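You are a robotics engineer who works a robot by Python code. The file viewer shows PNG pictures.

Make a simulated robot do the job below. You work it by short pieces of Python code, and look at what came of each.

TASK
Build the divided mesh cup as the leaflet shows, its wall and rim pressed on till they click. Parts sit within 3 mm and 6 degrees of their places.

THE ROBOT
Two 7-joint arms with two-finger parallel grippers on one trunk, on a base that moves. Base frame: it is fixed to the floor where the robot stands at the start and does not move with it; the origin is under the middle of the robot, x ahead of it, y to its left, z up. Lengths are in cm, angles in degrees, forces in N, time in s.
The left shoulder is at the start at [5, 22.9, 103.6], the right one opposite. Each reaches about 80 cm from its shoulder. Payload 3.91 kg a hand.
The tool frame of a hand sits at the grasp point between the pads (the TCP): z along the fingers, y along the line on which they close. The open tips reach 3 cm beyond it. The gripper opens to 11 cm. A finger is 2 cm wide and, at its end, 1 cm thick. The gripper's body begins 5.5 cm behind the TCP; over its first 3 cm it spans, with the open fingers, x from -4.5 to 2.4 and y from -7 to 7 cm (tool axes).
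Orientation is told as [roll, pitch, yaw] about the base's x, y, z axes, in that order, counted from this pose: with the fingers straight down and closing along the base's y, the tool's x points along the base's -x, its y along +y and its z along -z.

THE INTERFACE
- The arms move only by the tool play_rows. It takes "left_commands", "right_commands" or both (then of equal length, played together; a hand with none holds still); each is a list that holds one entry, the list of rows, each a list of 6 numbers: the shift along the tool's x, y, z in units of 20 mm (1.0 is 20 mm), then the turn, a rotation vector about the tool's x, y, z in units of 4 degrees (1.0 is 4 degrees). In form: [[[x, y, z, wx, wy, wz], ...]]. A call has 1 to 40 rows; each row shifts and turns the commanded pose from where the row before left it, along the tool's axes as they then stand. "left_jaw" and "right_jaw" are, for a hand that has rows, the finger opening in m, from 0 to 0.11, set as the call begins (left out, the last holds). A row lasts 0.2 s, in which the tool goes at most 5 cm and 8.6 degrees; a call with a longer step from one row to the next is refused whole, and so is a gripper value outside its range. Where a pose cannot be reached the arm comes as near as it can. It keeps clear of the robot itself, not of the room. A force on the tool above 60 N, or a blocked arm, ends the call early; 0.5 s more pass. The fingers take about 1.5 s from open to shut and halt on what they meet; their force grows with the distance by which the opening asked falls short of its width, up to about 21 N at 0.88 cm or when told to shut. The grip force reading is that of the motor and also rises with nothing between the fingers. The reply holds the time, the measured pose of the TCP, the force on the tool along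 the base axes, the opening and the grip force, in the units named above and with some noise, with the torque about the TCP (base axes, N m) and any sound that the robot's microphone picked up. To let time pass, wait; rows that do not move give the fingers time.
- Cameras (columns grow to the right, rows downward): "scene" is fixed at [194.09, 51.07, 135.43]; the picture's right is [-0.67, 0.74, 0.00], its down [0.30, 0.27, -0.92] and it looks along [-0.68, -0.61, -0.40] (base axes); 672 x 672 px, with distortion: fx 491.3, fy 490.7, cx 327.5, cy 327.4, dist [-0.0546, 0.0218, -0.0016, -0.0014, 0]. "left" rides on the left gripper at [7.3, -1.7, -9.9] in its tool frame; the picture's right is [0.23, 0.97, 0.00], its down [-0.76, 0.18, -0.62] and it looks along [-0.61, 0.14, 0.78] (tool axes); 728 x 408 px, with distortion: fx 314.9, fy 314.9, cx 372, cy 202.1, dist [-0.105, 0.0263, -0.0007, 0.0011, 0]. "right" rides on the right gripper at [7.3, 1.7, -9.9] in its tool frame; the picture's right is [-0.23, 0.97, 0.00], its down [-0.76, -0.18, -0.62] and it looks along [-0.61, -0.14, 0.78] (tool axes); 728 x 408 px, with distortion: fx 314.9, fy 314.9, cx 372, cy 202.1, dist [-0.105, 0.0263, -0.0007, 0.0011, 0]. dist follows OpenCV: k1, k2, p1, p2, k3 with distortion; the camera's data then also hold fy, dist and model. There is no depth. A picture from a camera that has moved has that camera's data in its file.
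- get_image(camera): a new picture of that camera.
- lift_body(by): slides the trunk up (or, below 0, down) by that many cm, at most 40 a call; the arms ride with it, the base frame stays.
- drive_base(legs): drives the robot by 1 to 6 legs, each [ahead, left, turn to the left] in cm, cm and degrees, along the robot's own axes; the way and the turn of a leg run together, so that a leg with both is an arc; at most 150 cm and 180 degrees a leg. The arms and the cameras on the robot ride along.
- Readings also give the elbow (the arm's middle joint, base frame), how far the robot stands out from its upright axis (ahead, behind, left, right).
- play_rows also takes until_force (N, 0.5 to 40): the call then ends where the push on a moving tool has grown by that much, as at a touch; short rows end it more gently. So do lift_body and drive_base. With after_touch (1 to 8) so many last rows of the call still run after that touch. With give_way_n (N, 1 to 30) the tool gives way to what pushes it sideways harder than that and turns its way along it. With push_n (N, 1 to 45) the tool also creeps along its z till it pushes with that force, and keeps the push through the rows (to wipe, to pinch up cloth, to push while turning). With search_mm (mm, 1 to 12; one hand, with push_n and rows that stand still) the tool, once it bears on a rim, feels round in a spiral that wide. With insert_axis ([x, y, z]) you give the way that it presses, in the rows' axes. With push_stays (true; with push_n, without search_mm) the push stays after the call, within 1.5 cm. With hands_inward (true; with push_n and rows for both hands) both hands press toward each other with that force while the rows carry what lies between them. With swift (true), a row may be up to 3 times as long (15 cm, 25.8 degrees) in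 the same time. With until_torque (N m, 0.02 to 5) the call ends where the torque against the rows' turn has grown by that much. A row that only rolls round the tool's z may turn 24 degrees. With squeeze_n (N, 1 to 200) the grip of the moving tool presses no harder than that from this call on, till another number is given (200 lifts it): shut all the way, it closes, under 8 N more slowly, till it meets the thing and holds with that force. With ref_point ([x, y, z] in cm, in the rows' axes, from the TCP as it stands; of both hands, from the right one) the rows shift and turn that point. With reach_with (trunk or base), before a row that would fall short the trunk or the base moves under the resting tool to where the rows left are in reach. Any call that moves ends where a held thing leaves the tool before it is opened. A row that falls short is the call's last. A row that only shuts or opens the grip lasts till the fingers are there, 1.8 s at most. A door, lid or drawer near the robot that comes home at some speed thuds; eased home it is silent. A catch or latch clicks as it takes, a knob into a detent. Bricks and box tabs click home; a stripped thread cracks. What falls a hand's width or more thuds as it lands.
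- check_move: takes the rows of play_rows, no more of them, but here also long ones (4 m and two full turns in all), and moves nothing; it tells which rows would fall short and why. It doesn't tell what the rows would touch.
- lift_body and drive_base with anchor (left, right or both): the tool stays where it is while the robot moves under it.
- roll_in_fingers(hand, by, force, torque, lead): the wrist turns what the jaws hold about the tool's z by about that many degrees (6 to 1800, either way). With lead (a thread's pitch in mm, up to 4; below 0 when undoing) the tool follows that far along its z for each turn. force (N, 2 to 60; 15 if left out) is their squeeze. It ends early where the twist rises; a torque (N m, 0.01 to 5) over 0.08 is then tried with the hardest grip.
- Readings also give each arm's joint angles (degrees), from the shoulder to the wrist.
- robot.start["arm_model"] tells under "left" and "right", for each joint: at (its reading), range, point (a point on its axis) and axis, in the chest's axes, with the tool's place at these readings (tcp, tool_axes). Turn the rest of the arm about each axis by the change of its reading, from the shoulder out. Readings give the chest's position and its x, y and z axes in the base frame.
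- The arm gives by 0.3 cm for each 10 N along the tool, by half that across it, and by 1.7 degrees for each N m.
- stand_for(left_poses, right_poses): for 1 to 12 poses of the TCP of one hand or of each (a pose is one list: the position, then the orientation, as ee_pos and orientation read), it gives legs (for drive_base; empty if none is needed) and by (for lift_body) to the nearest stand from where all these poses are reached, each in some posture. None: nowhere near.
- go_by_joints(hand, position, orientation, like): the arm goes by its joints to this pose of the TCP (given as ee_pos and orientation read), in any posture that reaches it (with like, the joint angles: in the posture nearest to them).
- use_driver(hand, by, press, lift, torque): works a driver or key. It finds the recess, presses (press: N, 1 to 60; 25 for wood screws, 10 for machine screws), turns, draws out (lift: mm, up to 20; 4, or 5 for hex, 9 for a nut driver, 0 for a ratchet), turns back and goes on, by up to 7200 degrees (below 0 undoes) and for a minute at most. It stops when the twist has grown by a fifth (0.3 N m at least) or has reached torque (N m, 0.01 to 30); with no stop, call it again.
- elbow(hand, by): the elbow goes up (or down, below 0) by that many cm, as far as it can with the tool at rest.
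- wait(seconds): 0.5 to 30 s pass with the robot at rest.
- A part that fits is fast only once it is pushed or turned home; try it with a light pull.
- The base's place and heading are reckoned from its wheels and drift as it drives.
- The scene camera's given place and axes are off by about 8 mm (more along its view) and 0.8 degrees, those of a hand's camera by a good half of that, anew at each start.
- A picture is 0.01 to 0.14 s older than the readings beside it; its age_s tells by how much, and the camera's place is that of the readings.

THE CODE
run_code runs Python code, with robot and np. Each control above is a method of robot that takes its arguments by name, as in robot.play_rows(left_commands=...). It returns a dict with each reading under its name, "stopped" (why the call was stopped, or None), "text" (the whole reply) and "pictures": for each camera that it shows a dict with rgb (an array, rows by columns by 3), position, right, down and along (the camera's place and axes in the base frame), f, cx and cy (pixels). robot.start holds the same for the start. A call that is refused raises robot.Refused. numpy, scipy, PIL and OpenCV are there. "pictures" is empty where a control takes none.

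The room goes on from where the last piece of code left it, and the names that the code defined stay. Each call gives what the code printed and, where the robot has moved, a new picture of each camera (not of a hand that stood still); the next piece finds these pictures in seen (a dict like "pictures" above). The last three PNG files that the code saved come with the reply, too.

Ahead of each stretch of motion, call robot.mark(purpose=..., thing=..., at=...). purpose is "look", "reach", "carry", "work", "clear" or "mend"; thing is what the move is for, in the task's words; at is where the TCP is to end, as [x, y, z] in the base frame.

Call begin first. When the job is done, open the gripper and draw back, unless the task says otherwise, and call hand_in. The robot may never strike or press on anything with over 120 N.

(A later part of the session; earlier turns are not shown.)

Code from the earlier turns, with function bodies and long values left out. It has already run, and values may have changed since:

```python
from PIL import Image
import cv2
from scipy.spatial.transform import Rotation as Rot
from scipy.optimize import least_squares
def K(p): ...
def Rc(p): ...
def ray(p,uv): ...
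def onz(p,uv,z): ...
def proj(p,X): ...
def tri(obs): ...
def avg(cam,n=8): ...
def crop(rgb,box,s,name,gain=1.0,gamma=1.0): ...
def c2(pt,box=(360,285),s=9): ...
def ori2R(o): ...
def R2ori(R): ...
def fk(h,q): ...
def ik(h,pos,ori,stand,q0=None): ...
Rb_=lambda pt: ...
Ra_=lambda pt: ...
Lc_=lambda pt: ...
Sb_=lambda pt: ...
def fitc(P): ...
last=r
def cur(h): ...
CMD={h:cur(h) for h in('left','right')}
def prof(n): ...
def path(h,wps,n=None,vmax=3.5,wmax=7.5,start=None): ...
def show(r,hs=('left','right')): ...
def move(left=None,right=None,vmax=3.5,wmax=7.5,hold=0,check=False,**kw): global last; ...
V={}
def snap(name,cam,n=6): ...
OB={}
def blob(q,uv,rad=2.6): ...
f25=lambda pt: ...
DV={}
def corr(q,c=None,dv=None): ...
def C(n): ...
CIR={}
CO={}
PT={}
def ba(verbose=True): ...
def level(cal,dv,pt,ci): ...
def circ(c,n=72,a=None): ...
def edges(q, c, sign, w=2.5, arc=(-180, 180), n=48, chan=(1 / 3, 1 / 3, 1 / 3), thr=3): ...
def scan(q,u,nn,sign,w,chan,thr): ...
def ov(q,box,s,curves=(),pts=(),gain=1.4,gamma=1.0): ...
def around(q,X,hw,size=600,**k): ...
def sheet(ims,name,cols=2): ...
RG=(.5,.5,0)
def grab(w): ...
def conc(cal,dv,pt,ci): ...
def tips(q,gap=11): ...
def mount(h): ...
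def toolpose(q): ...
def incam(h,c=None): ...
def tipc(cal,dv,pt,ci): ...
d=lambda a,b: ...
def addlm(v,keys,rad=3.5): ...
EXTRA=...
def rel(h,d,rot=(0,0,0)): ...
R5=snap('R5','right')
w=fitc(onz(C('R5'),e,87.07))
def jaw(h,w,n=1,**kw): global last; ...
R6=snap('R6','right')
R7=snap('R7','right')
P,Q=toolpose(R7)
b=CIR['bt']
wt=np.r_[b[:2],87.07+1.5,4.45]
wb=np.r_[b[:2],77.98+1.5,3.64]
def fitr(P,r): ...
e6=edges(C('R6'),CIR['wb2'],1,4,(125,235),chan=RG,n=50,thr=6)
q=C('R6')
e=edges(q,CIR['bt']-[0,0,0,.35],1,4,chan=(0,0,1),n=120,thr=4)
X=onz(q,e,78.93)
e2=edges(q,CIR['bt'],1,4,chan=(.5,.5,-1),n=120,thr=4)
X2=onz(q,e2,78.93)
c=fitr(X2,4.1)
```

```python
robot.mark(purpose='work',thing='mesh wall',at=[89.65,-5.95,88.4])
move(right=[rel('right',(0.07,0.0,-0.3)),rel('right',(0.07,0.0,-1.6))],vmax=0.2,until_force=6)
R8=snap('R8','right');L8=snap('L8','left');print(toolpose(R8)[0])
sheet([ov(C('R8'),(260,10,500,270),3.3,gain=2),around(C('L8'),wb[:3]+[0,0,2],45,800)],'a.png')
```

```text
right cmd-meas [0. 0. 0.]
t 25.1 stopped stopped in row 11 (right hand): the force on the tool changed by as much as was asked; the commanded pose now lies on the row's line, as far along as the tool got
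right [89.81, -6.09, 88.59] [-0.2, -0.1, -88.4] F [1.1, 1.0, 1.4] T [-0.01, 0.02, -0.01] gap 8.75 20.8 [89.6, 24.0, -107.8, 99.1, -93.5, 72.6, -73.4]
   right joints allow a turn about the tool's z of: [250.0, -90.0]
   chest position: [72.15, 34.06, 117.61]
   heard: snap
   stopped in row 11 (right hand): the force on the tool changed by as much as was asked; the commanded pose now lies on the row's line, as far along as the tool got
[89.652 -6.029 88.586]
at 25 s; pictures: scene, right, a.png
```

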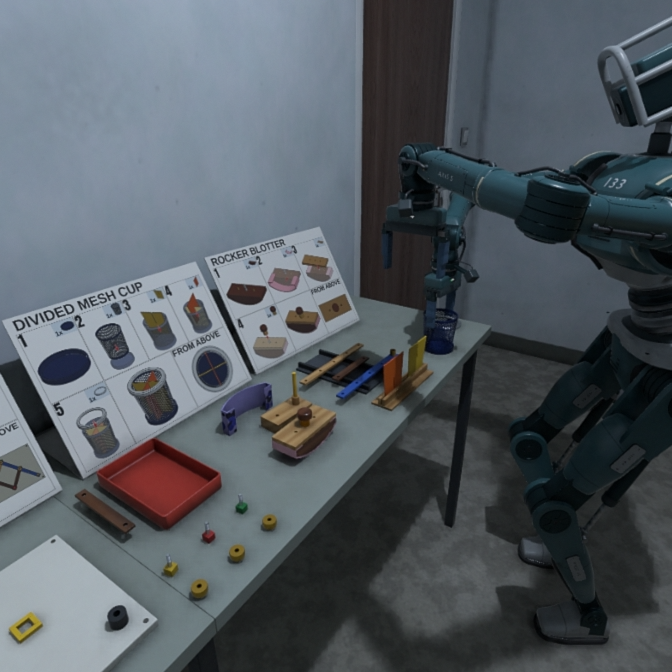

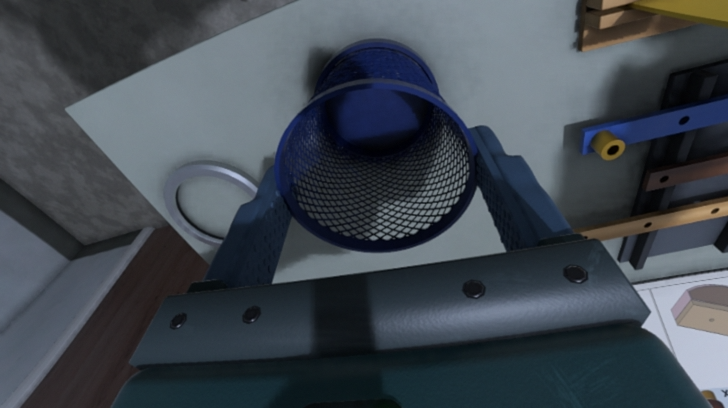

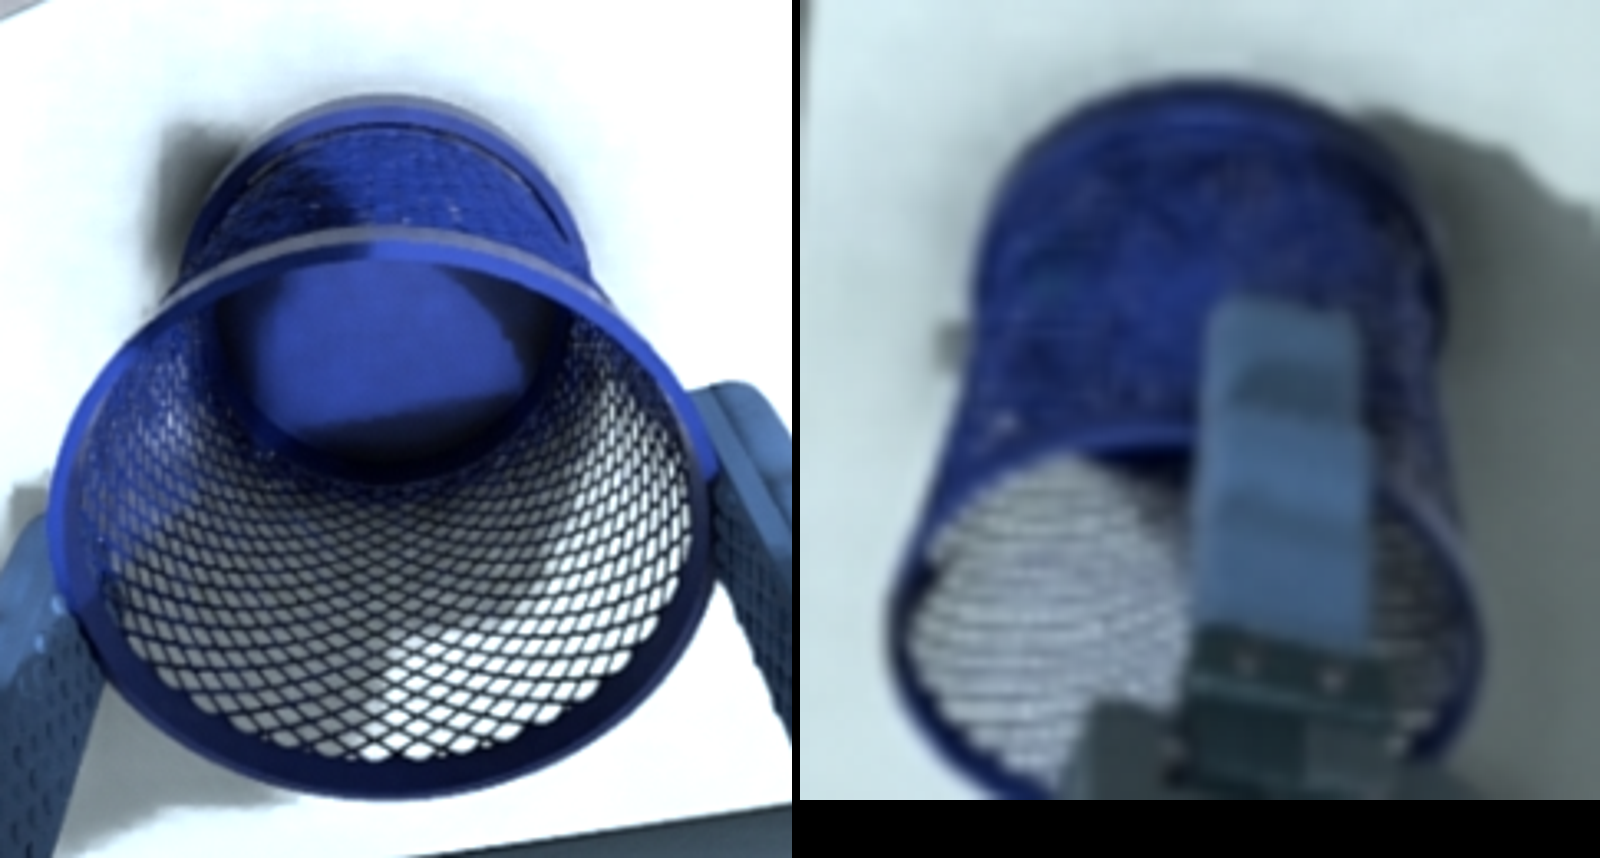

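```python
robot.mark(purpose='work',thing='mesh wall',at=[89.7,-6.0,88.4])
last=robot.play_rows(right_commands=[[[0.]*6]*4],push_n=14);show(last,['right'])
CMD['right']=cur('right')
robot.mark(purpose='work',thing='mesh wall',at=[89.7,-6.0,89.4])
move(right=[rel('right',(0,0,89.4-CMD['right'][0][2]))],vmax=0.5,hold=2)
R9=snap('R9','right');L9=snap('L9','left');S9=snap('S9','scene')
sheet([ov(C('R8'),(280,10,480,160),4,gain=2),ov(C('R9'),(280,10,480,160),4,gain=2),around(C('L9'),wb[:3]+[0,0,2],45,600,curves=[circ(CIR['bb'])]),around(C('S9'),wb[:3]+[0,0,4],32,600,curves=[circ(CIR['bb'])])],'a.png')
```

```text
t 26.1 stopped None
right [89.84, -6.08, 88.58] [-0.3, -0.2, -88.4] F [-1.8, 0.7, 13.7] T [0.03, 0.18, 0.01] gap 8.75 20.2 [89.5, 23.9, -107.7, 98.8, -93.5, 72.7, -73.5]
   left_mean force: [-0.08, 0.04, -0.24]
   right_mean force: [-2.49, 0.21, 12.1]
   right joints allow a turn about the tool's z of: [250.0, -90.0]
   chest position: [72.14, 33.97, 117.68]
right cmd-meas [ 0.17 -0.12  0.52]
t 27.0 stopped None
right [89.67, -5.96, 88.88] [-0.2, -0.1, -88.4] F [0.2, 0.0, -0.6] T [-0.01, 0.04, -0.06] gap 8.74 20.8 [89.7, 24.1, -107.6, 99.2, -93.3, 72.8, -73.4]
   left_mean force: [0.19, -0.3, -0.28]
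   right_mean force: [-0.03, -0.1, -0.73]
   right joints allow a turn about the tool's z of: [250.0, -90.0]
   chest position: [72.21, 33.96, 117.54]
at 27 s; pictures: scene, a.png
```

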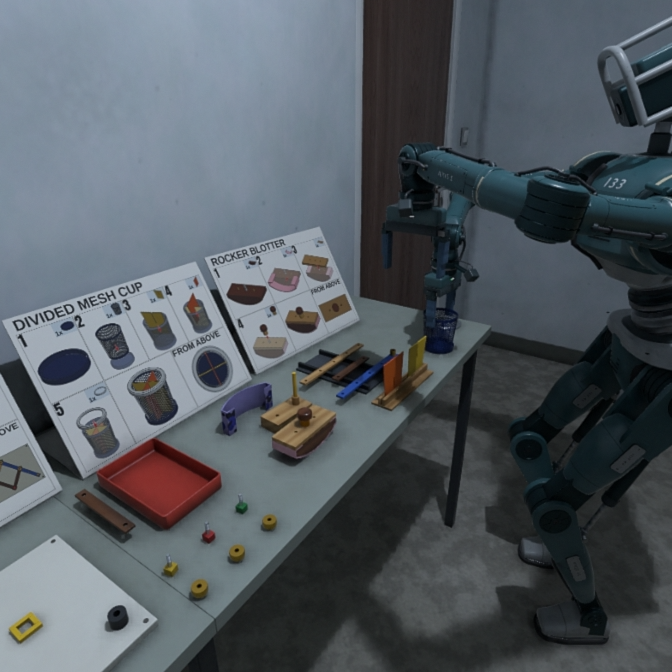

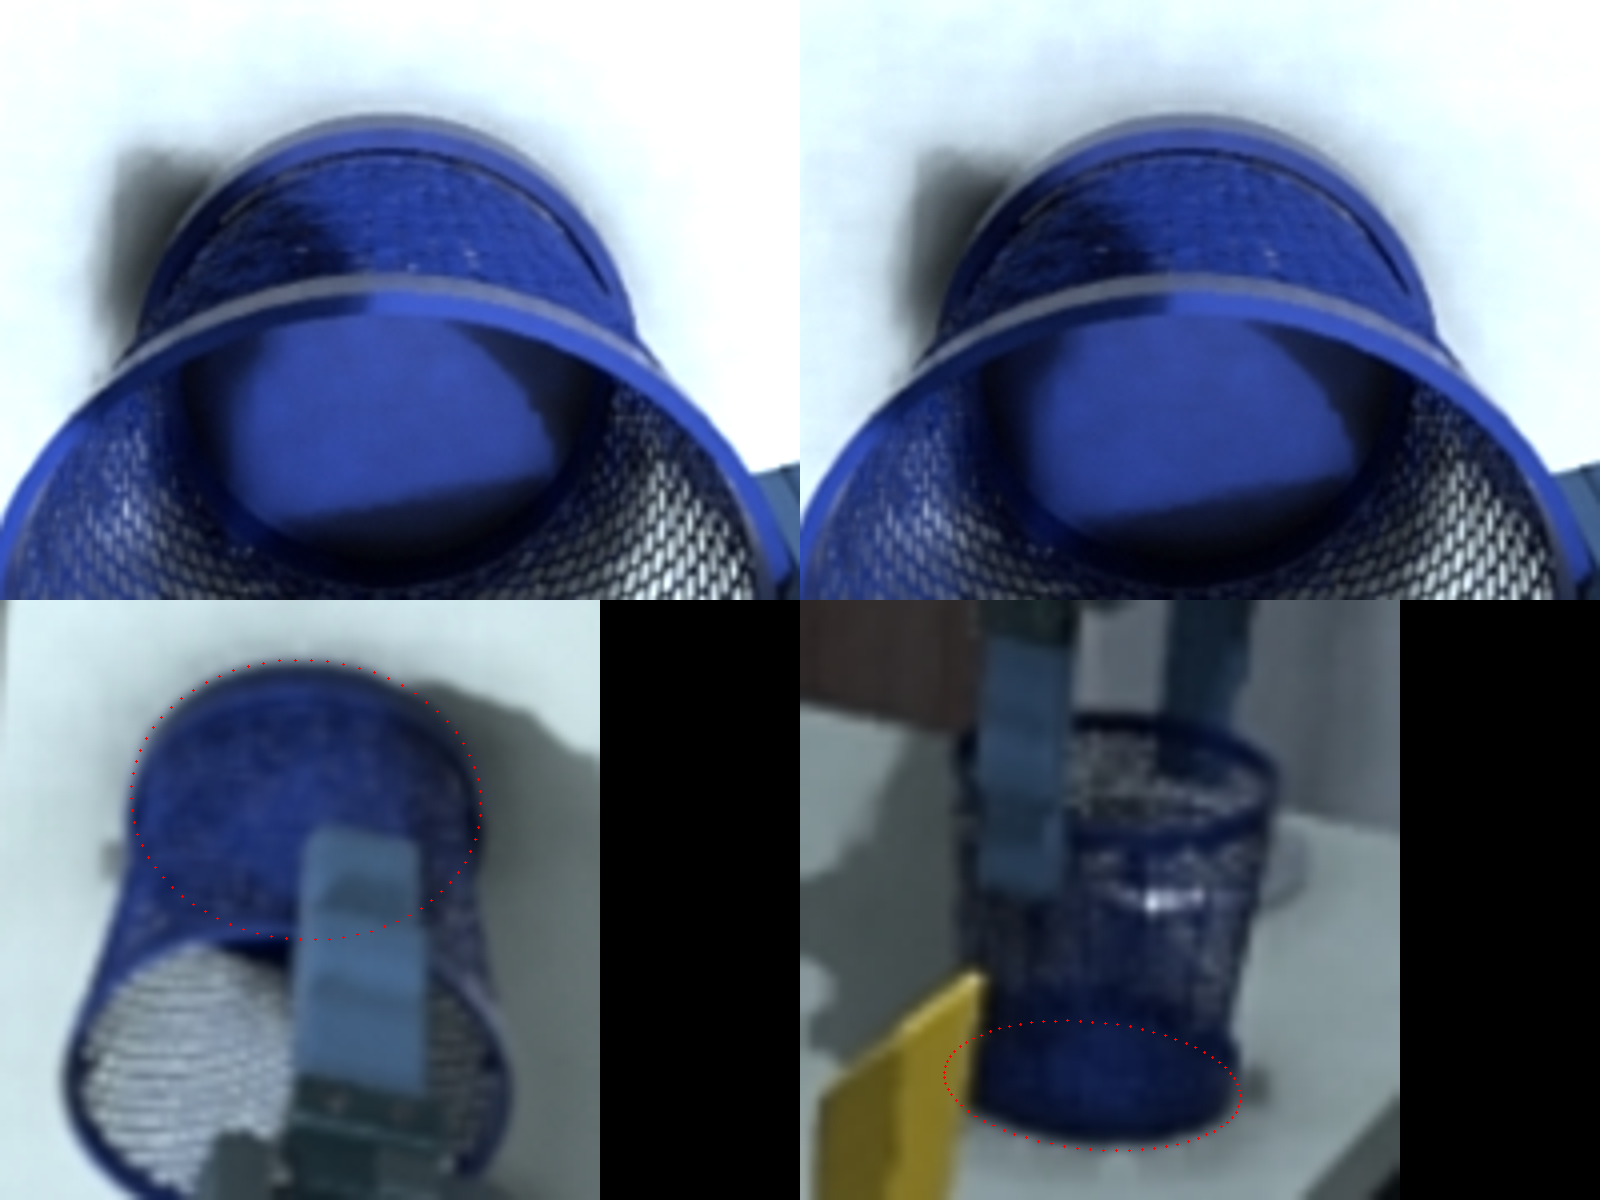

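```python
CMD['right']=cur('right')
robot.mark(purpose='carry',thing='mesh wall',at=[89.67,-5.96,88.58])
move(right=[rel('right',(0,0,-0.31))],vmax=0.2)
robot.mark(purpose='clear',thing='mesh wall',at=[68,-12.5,99])
jaw('right',0.11)
Rw=[rel('right',(0,0,4.2)),((84,-7.5,96.5),(0,0,-78)),((68,-12.5,99),(0,0,-45))]
move(right=Rw,check=True)
move(right=Rw,vmax=2.6)
robot.mark(purpose='reach',thing='yellow divider',at=[107.66,-1.72,93])
move(left=[((107.66,-1.72,93),(0,0,-174.7))],vmax=2.5,left_jaw=0.035)
R10=snap('R10','right');L10=snap('L10','left');S10=snap('S10','scene')
Image.fromarray(ov(C('L10'),(200,0,560,300),4,curves=[[PT['y0'],PT['y1']]])).save('a.png')
Image.fromarray(ov(C('R10'),(300,0,728,260),3.5,curves=[circ(CIR[k]) for k in('ro','ri','bb')])).save('b.png')
```

```text
right cmd-meas [-0.03  0.    0.  ]
t 27.7 stopped None
right [89.7, -5.96, 88.57] [-0.2, -0.1, -88.4] F [-1.0, 0.3, 1.3] T [-0.04, 0.06, -0.01] gap 8.74 21.1 [89.5, 24.0, -107.7, 99.1, -93.5, 72.7, -73.5]
   right joints allow a turn about the tool's z of: [250.0, -90.0]
   chest position: [72.2, 33.97, 117.55]
t 28.5 stopped None
right [89.76, -6.04, 88.44] [-0.2, -0.1, -88.4] F [0.0, -0.4, -0.5] T [-0.01, 0.0, 0.0] gap 10.96 0.0 [89.4, 24.0, -107.8, 99.0, -93.6, 72.6, -73.4]
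   left_mean force: [0.13, -0.18, -0.18]
   right_mean force: [-0.15, -0.28, 0.87]
   right joints allow a turn about the tool's z of: [250.0, -90.0]
   chest position: [72.21, 33.96, 117.54]
12 every row is in reach
right cmd-meas [-0.04  0.1   0.03]
t 31.8 stopped None
right [68.04, -12.6, 98.97] [0.3, -0.1, -44.8] F [-0.4, 0.2, 0.0] T [0.01, 0.02, -0.01] gap 10.96 0.1 [101.9, 69.8, -102.9, 123.3, -87.4, 86.1, -139.7]
   right joints allow a turn about the tool's z of: [310.0, -30.0]
   chest position: [72.21, 33.96, 117.55]
left cmd-meas [-0.03 -0.11  0.  ]
t 34.2 stopped None
left [107.69, -1.61, 93.0] [-0.3, 0.2, -175.0] F [0.2, -0.2, -0.6] T [-0.05, 0.01, 0.01] gap 3.47 0.0 [85.8, 28.4, -94.2, 89.5, 86.3, -84.1, -56.1]
   left joints allow a turn about the tool's z of: [110.0, -230.0]
   chest position: [72.21, 33.96, 117.58]
at 34 s; pictures: scene, right, left, a.png, b.png
```

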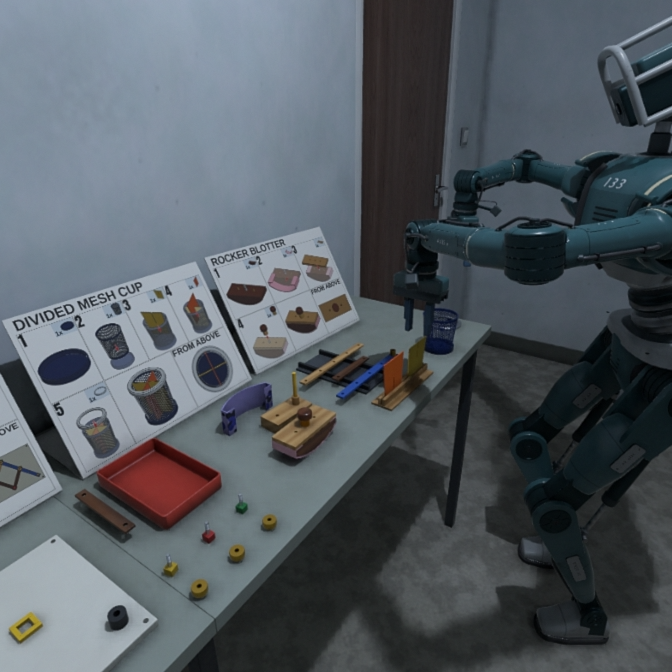

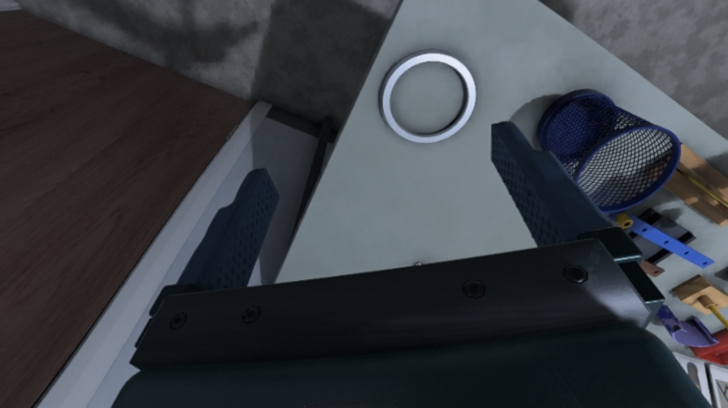

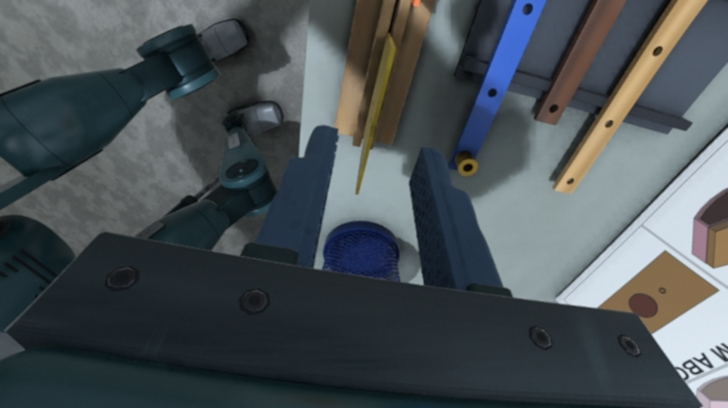

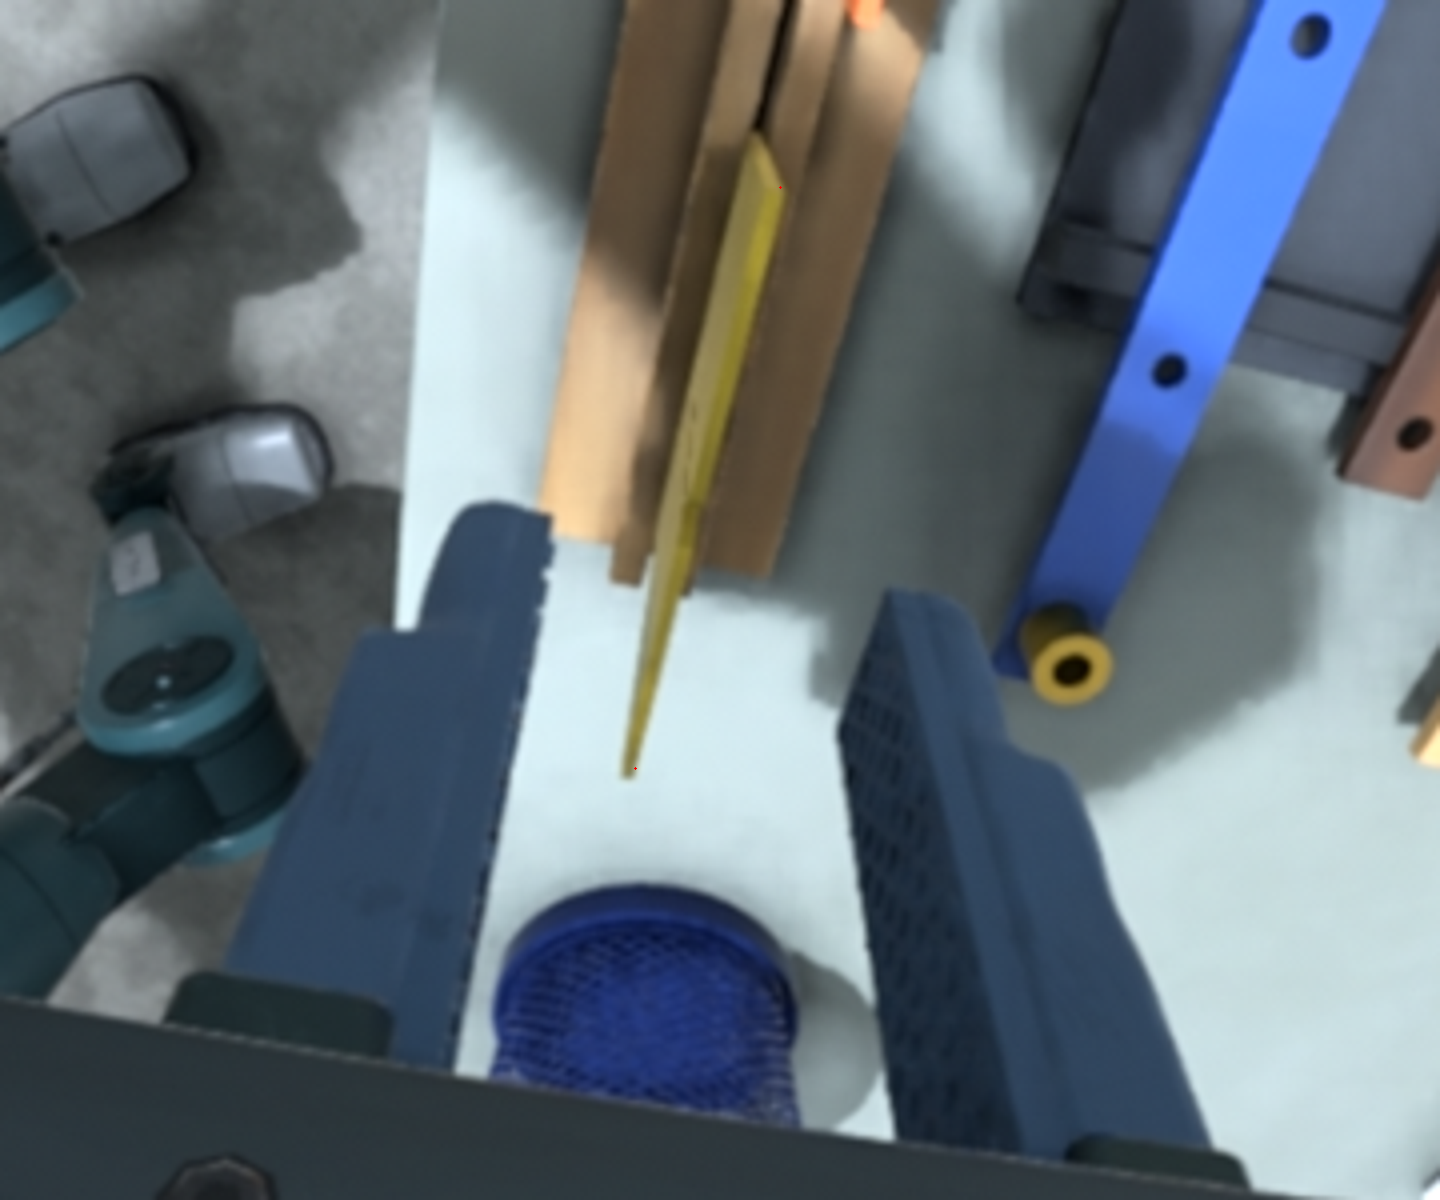

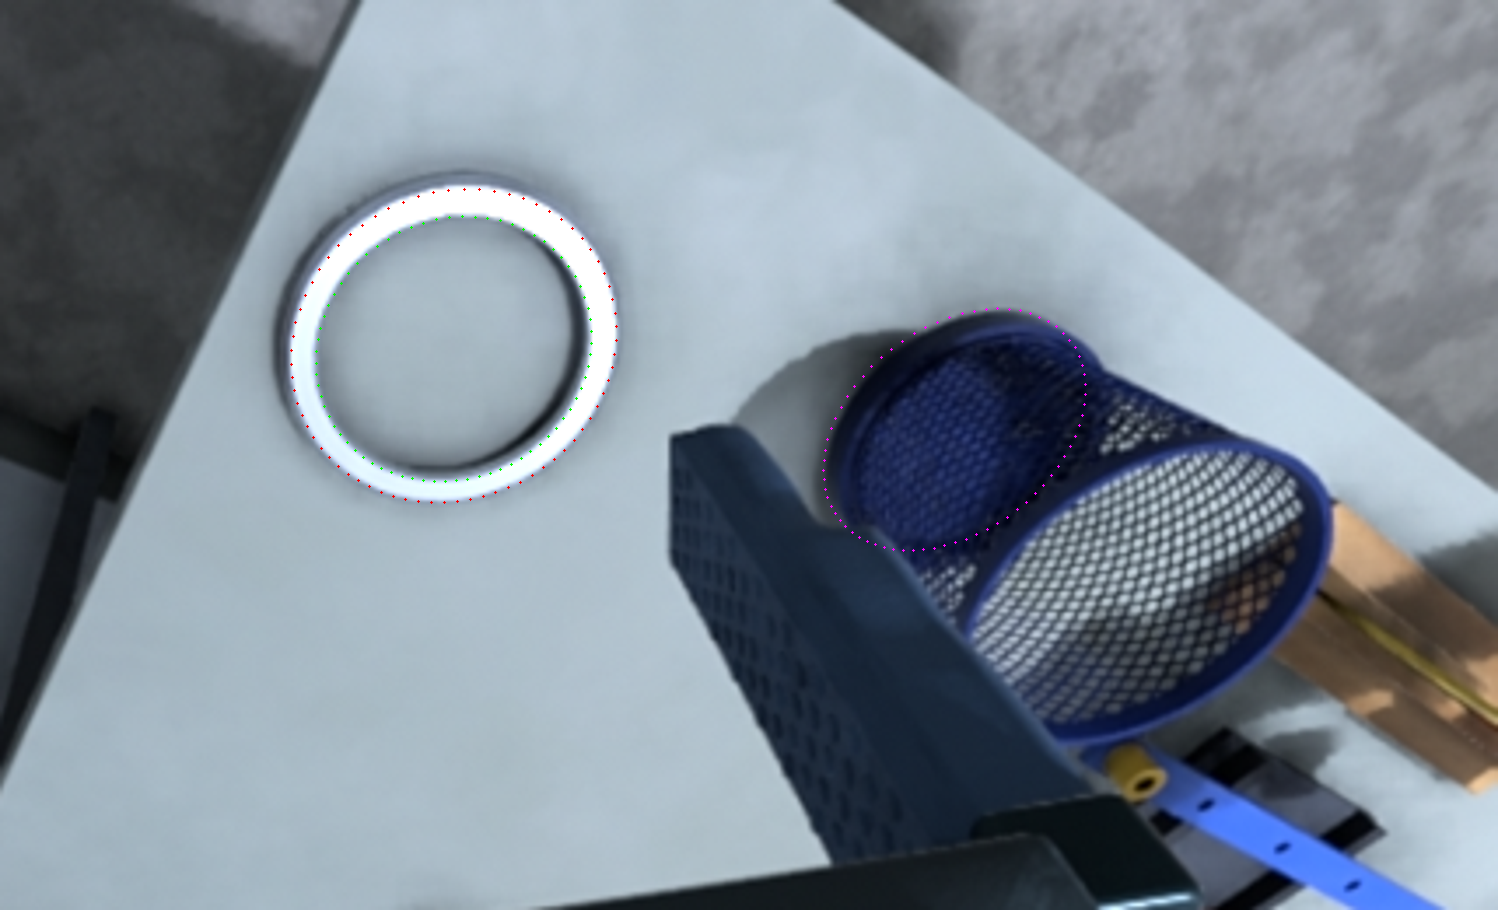

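```python
def fuse(q):
    if q['cam']=='scene' or q.get('fused'): return
    P,Q=toolpose(q);q['position']=q['position']+(q['P']-P)/2;q['fused']=True
for n in V: fuse(V[n])
_snap=snap
def snap(name,cam,n=6):
    q=_snap(name,cam,n);fuse(q);return q
DV.clear()
def blob2(q,u,rad):
    g=q['rgbf'].max(2);g=cv2.GaussianBlur(g,(0,0),rad/3);x,y=np.round(u).astype(int);w=3
    if not(w+rad<x<728-w-rad and w+rad<y<408-w-rad): return None
    s=g[y-w:y+w+1,x-w:x+w+1];j=np.unravel_index(s.argmin(),s.shape);u0=np.array([x-w+j[1],y-w+j[0]],float);o=blob(q,u0,rad)
    return None if np.allclose(o,u0) else o
def addlm(v,keys):
    q=C(v)
    for k in keys:
        u=proj(q,PT[k])[0];rad=max(2.6,min(8,q['f']*.42/np.linalg.norm(PT[k]-q['position'])));o=blob2(q,u,rad)
        if o is not None: OB[v,k]=o
        else: print('miss',v,k,u)
addlm('L10',['b0','b1','b2','c0','w0','w1','w2']);addlm('R10',['b0','b1','b2','b3','b4']);addlm('R4',['w0','w1','w2','c0']);addlm('R6',['w0','w1','c0']);addlm('R7',['b0','b1','c0','w1','w2']);addlm('R8',['b0','b1','c0','w1','w2'])
OB['L10','y0']=np.array(c2((627,779),(200,0),4));OB['L10','y1']=np.array(c2((770,190),(200,0),4));OB['L10','o0']=np.array(c2((864,29),(200,0),4))
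OB['R4','lc']=np.array(c2((619,872),(180,0),3.5))
CIR['ct']=np.array([89.68,-5.97,87.4,4.46]);CIR['cb']=np.array([89.68,-5.97,77.98,4.1])
for it,w in enumerate((3,1.5)):
    CO['R10','ct']=edges(C('R10'),CIR['ct'],1,w,(-55,110),chan=RG,n=30)
    CO['R10','cb']=edges(C('R10'),CIR['cb'],1,w,(110,215),chan=RG,n=20)
    CO['L10','cb']=edges(C('L10'),CIR['cb'],1,w,(115,245),chan=RG,n=30)
    CO['R10','ro']=edges(C('R10'),CIR['ro'],-1,w,chan=(0,0,1));CO['R10','ri']=edges(C('R10'),CIR['ri'],1,w,chan=(0,0,1))
    CO['R4','wt2']=edges(C('R4'),CIR['wt2'],1,w+1,(-100,100),chan=RG,n=40,thr=6)
    for v in('R4','R6'): CO[v,'ri']=edges(C(v),CIR['ri'],1,w+1,(-70,70),chan=(0,0,1),n=20)
    EXTRA=EXTRA[:4]+[lambda cal,dv,pt,ci:np.r_[(ci['ct']-ci['cb'])[:2],(ci['cb']-ci['bb'])[2:],(ci['ct']-ci['wt2'])[2:]-[.3,0]]/.03]
    sd=ba(it==1)
for k in('y0','y1','o0','o1','r0'):print(k,PT[k],sd[2][k])
print(DV['L10'],DV['R10'])
print('groove',onz(C('L10'),[c2(p,(200,0),4) for p in[(787,2),(758,125),(645,583)]],80.6))
Image.fromarray(ov(C('L1'),(335,75,440,185),12)).save('a.png')
```

```text
miss L10 b2 [529.131   8.355]
L1 rms 0.19 []
   L1 bt 30 mean/rms px -0.56 0.7
   L1 ri 35 mean/rms px -0.13 0.48
L10 rms 0.16 []
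   L10 cb 30 mean/rms px -0.01 0.13
L2 rms 0.18 []
   L2 bb 20 mean/rms px 0.04 0.14
   L2 bt 30 mean/rms px -0.0 0.19
   L2 wb 16 mean/rms px -0.0 0.14
   L2 wt 30 mean/rms px 0.01 0.21
L3 rms 0.1 []
   L3 bb 20 mean/rms px -0.05 0.1
   L3 bt 30 mean/rms px 0.14 0.17
   L3 wb2 20 mean/rms px -0.01 0.17
   L3 wt2 30 mean/rms px -0.21 0.29
R1 rms 0.17 []
   R1 bt 21 mean/rms px -0.03 0.42
   R1 ri 29 mean/rms px 0.07 0.14
   R1 ro 28 mean/rms px 0.05 0.11
   R1 wb 15 mean/rms px -0.09 0.22
   R1 wt 30 mean/rms px -0.21 0.25
R10 rms 0.08 []
   R10 cb 20 mean/rms px 0.01 0.09
   R10 ct 30 mean/rms px -0.02 0.4
   R10 ri 48 mean/rms px 0.18 0.25
   R10 ro 48 mean/rms px 0.03 0.13
R2 rms 0.13 []
   R2 bt 22 mean/rms px 0.25 0.9
   R2 ri 48 mean/rms px -0.06 0.44
   R2 ro 48 mean/rms px -0.06 0.21
   R2 wb 16 mean/rms px 0.08 0.23
   R2 wt 28 mean/rms px 0.02 0.27
R3 rms 0.21 []
   R3 wt2 41 mean/rms px -0.0 0.18
R4 rms 0.31 [('lc', [-0.2, -0.8])]
   R4 ri 15 mean/rms px -0.19 0.8
   R4 wt2 40 mean/rms px 0.18 0.28
R6 rms 0.33 []
   R6 ri 10 mean/rms px -0.02 0.49
R7 rms 0.15 []
R8 rms 0.19 []
S1 rms 0.29 [('y0', [0.3, -0.9])]
left [-0.07   0.019  0.934 -0.511  0.276  0.424] sd [0.038 0.035 0.054 0.072 0.075 0.095]
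right [-0.192 -0.314 -0.605  0.466 -0.069  0.905] sd [0.035 0.036 0.052 0.081 0.074 0.088]
scene [-0.776 -0.261 -0.303  0.469  0.431 -0.443] sd [0.408 0.422 0.338 0.204 0.195 0.179]
bb [89.589 -5.971 77.947  4.102] sd [0.04  0.039 0.07  0.022]
bt [89.591 -5.982 78.919  4.102] sd [0.037 0.038 0.079 0.023]
cb [89.698 -5.951 77.953  4.103] sd [0.037 0.038 0.069 0.024]
ct [89.698 -5.924 87.314  4.495] sd [0.047 0.038 0.065 0.028]
ri [ 74.454 -12.616  78.679   3.912] sd [0.036 0.047 0.065 0.011]
ro [ 74.452 -12.627  78.69    4.618] sd [0.036 0.048 0.067 0.012]
wb [ 90.042 -21.55   77.945   3.674] sd [0.037 0.046 0.072 0.028]
wb2 [ 94.169 -15.933  77.945   3.673] sd [0.036 0.042 0.074 0.03 ]
wt [ 90.036 -21.551  87.008   4.473] sd [0.036 0.044 0.066 0.021]
wt2 [ 94.177 -15.943  87.018   4.511] sd [0.032 0.039 0.065 0.018]
y0 [103.582  -1.84   87.505] [0.046 0.037 0.074]
y1 [111.708  -1.036  87.512] [0.041 0.04  0.091]
o0 [113.514  -1.391  87.518] [0.041 0.041 0.095]
o1 [121.584  -0.604  87.541] [0.097 0.065 0.108]
r0 [102.556   0.325  78.375] [0.058 0.053 0.107]
[ 0.049 -0.043 -0.011 -0.014 -0.029 -0.044] [-0.057  0.012 -0.022  0.044 -0.019 -0.042]
groove [[113.144  -1.066  80.6  ]
 [111.387  -1.241  80.6  ]
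 [103.146  -1.935  80.6  ]]
at 34 s; pictures: a.png
```

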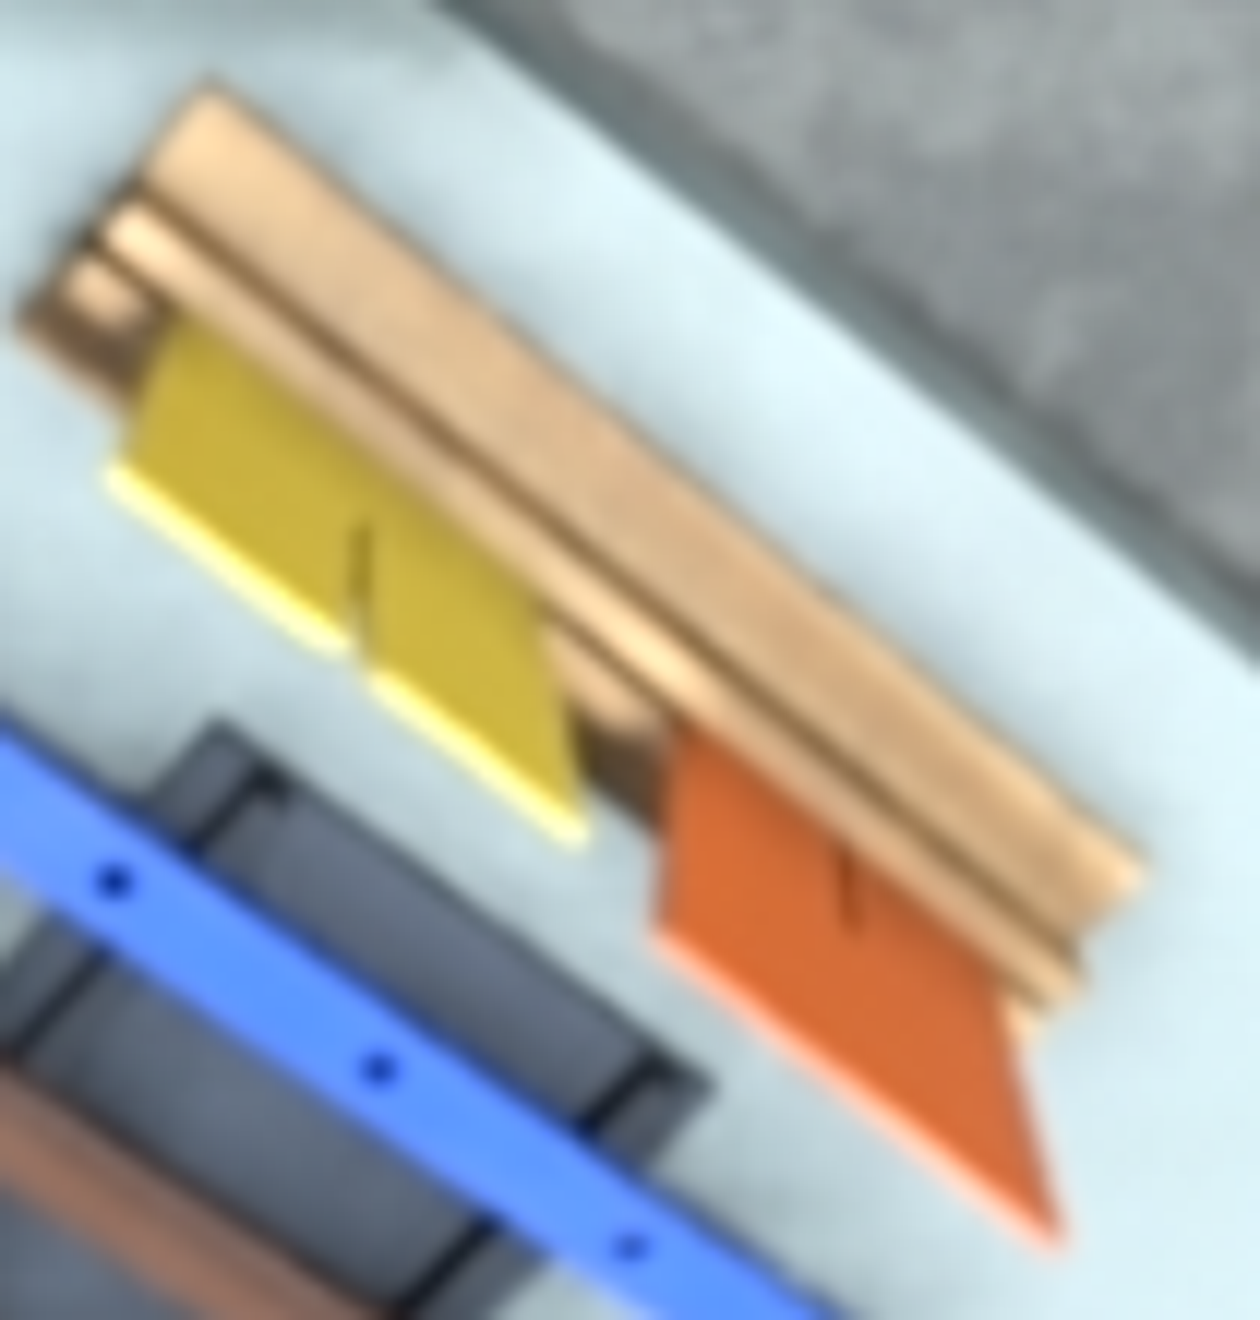

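```python
def best(n):
    P,Q=toolpose(V[n]);d=DV.get(n,np.zeros(6));return P+d[:3],Rot.from_rotvec(np.radians(d[3:])).as_matrix()@Q
P,Q=best('L10');print(P,R2ori(Q),CMD['left'][0],R2ori(CMD['left'][1]))
robot.mark(purpose='reach',thing='yellow divider',at=[107.655,-1.57,88.7])
d=np.array([107.655,-1.57,88.7])-P
move(left=[rel('left',d)],vmax=1.5)
L11=snap('L11','left')
jaw('left',0.0)
L12=snap('L12','left');S12=snap('S12','scene')
sheet([ov(C(v),(250,0,500,300),3,curves=[[PT['y0'],PT['y1']]]) for v in('L11','L12')],'a.png')
```

```text
[107.679  -1.656  93.049] [  -0.298    0.188 -175.049] [107.66  -1.72  93.  ] [   0.     0.  -174.7]
left cmd-meas [0.006 0.006 0.001]
t 35.4 stopped None
left [107.63, -1.64, 88.65] [-0.3, 0.1, -175.0] F [-0.5, 0.6, -0.5] T [-0.01, 0.0, -0.01] gap 3.47 0.3 [81.3, 27.8, -95.9, 87.7, 82.7, -80.2, -56.5]
   left joints allow a turn about the tool's z of: [110.0, -230.0]
   chest position: [72.21, 33.96, 117.58]
t 36.2 stopped None
left [107.69, -1.5, 88.78] [-0.4, 0.2, -174.6] F [0.6, 1.5, -1.3] T [-0.04, 0.02, -0.01] gap 0.13 20.7 [81.4, 27.8, -95.8, 87.8, 82.7, -80.3, -56.0]
   left_mean force: [-0.22, 0.21, -0.06]
   right_mean force: [-0.03, 0.04, -0.26]
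   left joints allow a turn about the tool's z of: [110.0, -230.0]
   chest position: [72.2, 33.96, 117.58]
at 36 s; pictures: scene, left, a.png
```

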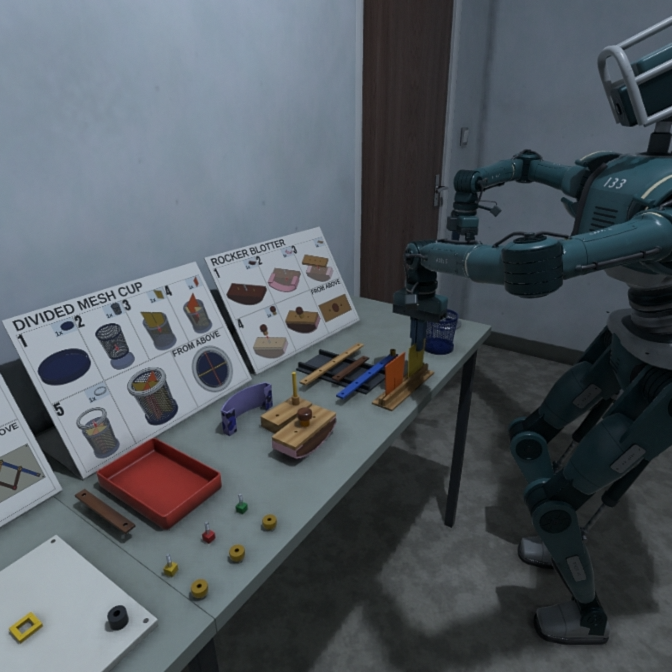

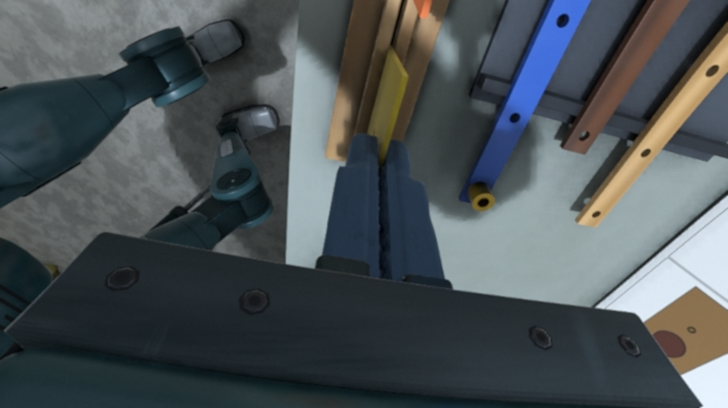

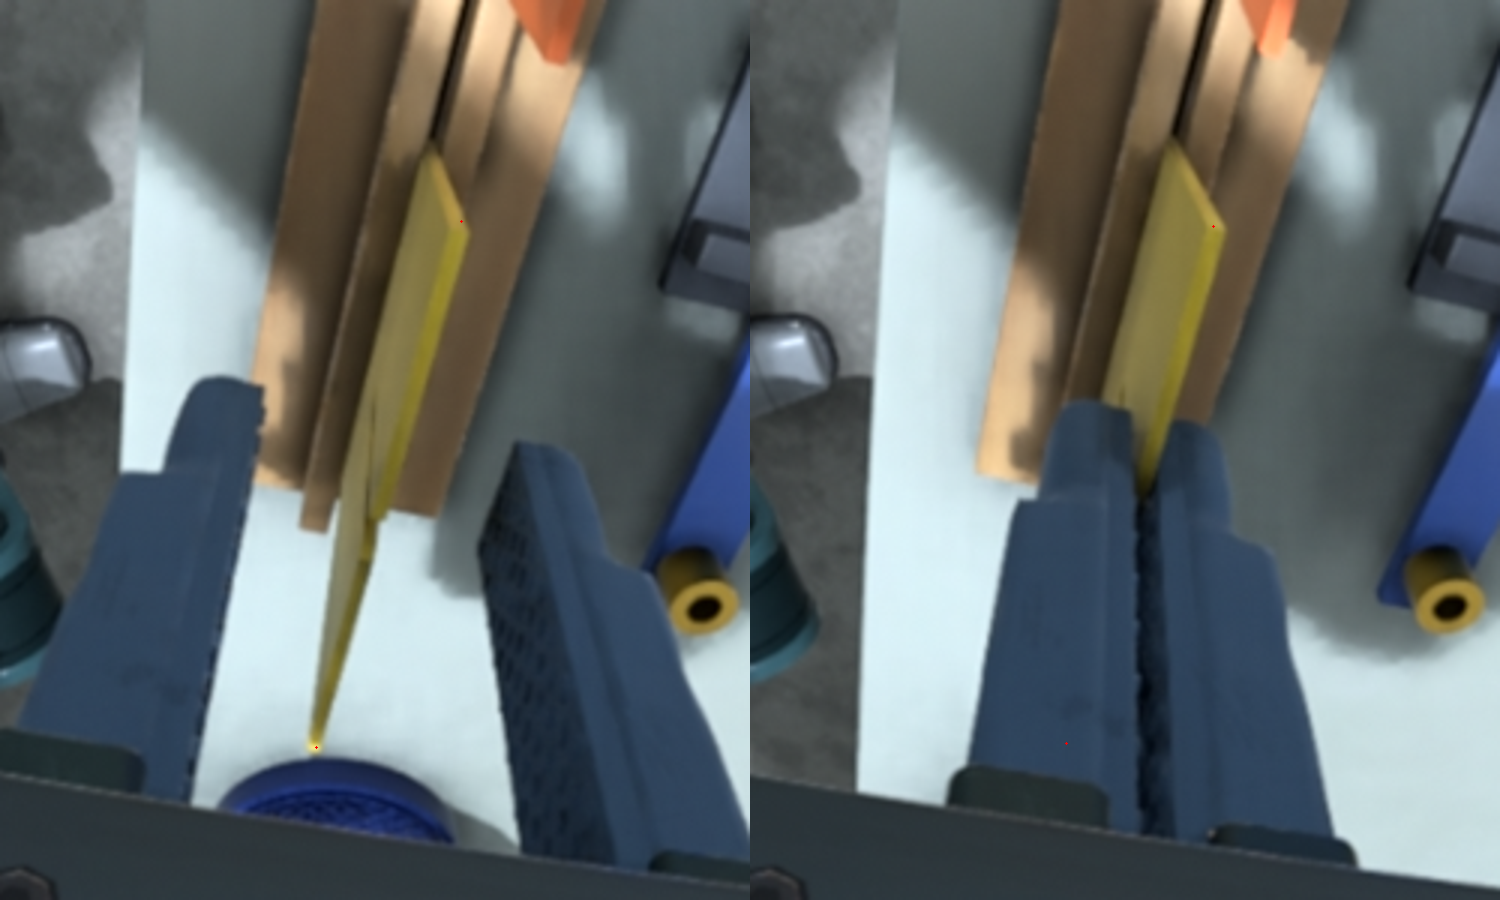

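```python
robot.mark(purpose='carry',thing='yellow divider',at=[89.7,-5.94,98.2])
Lw=[rel('left',(0,0,4.8)),((104,-2.5,99.6),(0,0,-175.5)),((92,-5.4,100.3),(0,0,-179)),((89.7,-5.96,98.2),(0,0,-179.4))]
move(left=Lw,check=True)
move(left=Lw,vmax=2.4)
R13=snap('R13','right');L13=snap('L13','left');S13=snap('S13','scene',10)
def seg(a,b,n=12): return np.linspace(np.array(a,float),np.array(b,float),n)
def plate(P,Q,x0=0,zt=1.2,H=9.0,wt=4.07,wb=3.3):
    c=[(x0-wt,0,zt),(x0+wt,0,zt),(x0+wb,0,zt+H),(x0-wb,0,zt+H)]
    return P+np.vstack([seg(c[i],c[(i+1)%4]) for i in range(4)]+[seg((x0,0,zt),(x0,0,zt+H))])@Q.T
P,Q=best('L13');print(P,R2ori(Q));cv=[circ(CIR['ct']),plate(P,Q)]
Image.fromarray(ov(C('L13'),(270,0,490,200),5,curves=cv)).save('a.png')
sheet([ov(C('R13'),(548,100,728,330),4.5,curves=cv,gain=1.8),around(C('S13'),[89.7,-6,89],45,900,curves=cv,gain=1.8)],'b.png')
```

```text
11 every row is in reach
left cmd-meas [ 0.09 -0.08  0.02]
t 39.6 stopped None
left [89.61, -5.88, 98.18] [-0.2, 0.2, -179.6] F [0.8, -0.1, -0.5] T [0.02, 0.01, 0.02] gap 0.15 21.2 [90.9, 3.0, -92.2, 83.6, 91.1, -88.3, -41.5]
   left joints allow a turn about the tool's z of: [130.0, -210.0]
   chest position: [72.17, 33.92, 117.75]
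[89.519 -5.794 98.138] [  -0.146    0.15  -179.583]
at 40 s; pictures: scene, left, a.png, b.png
```

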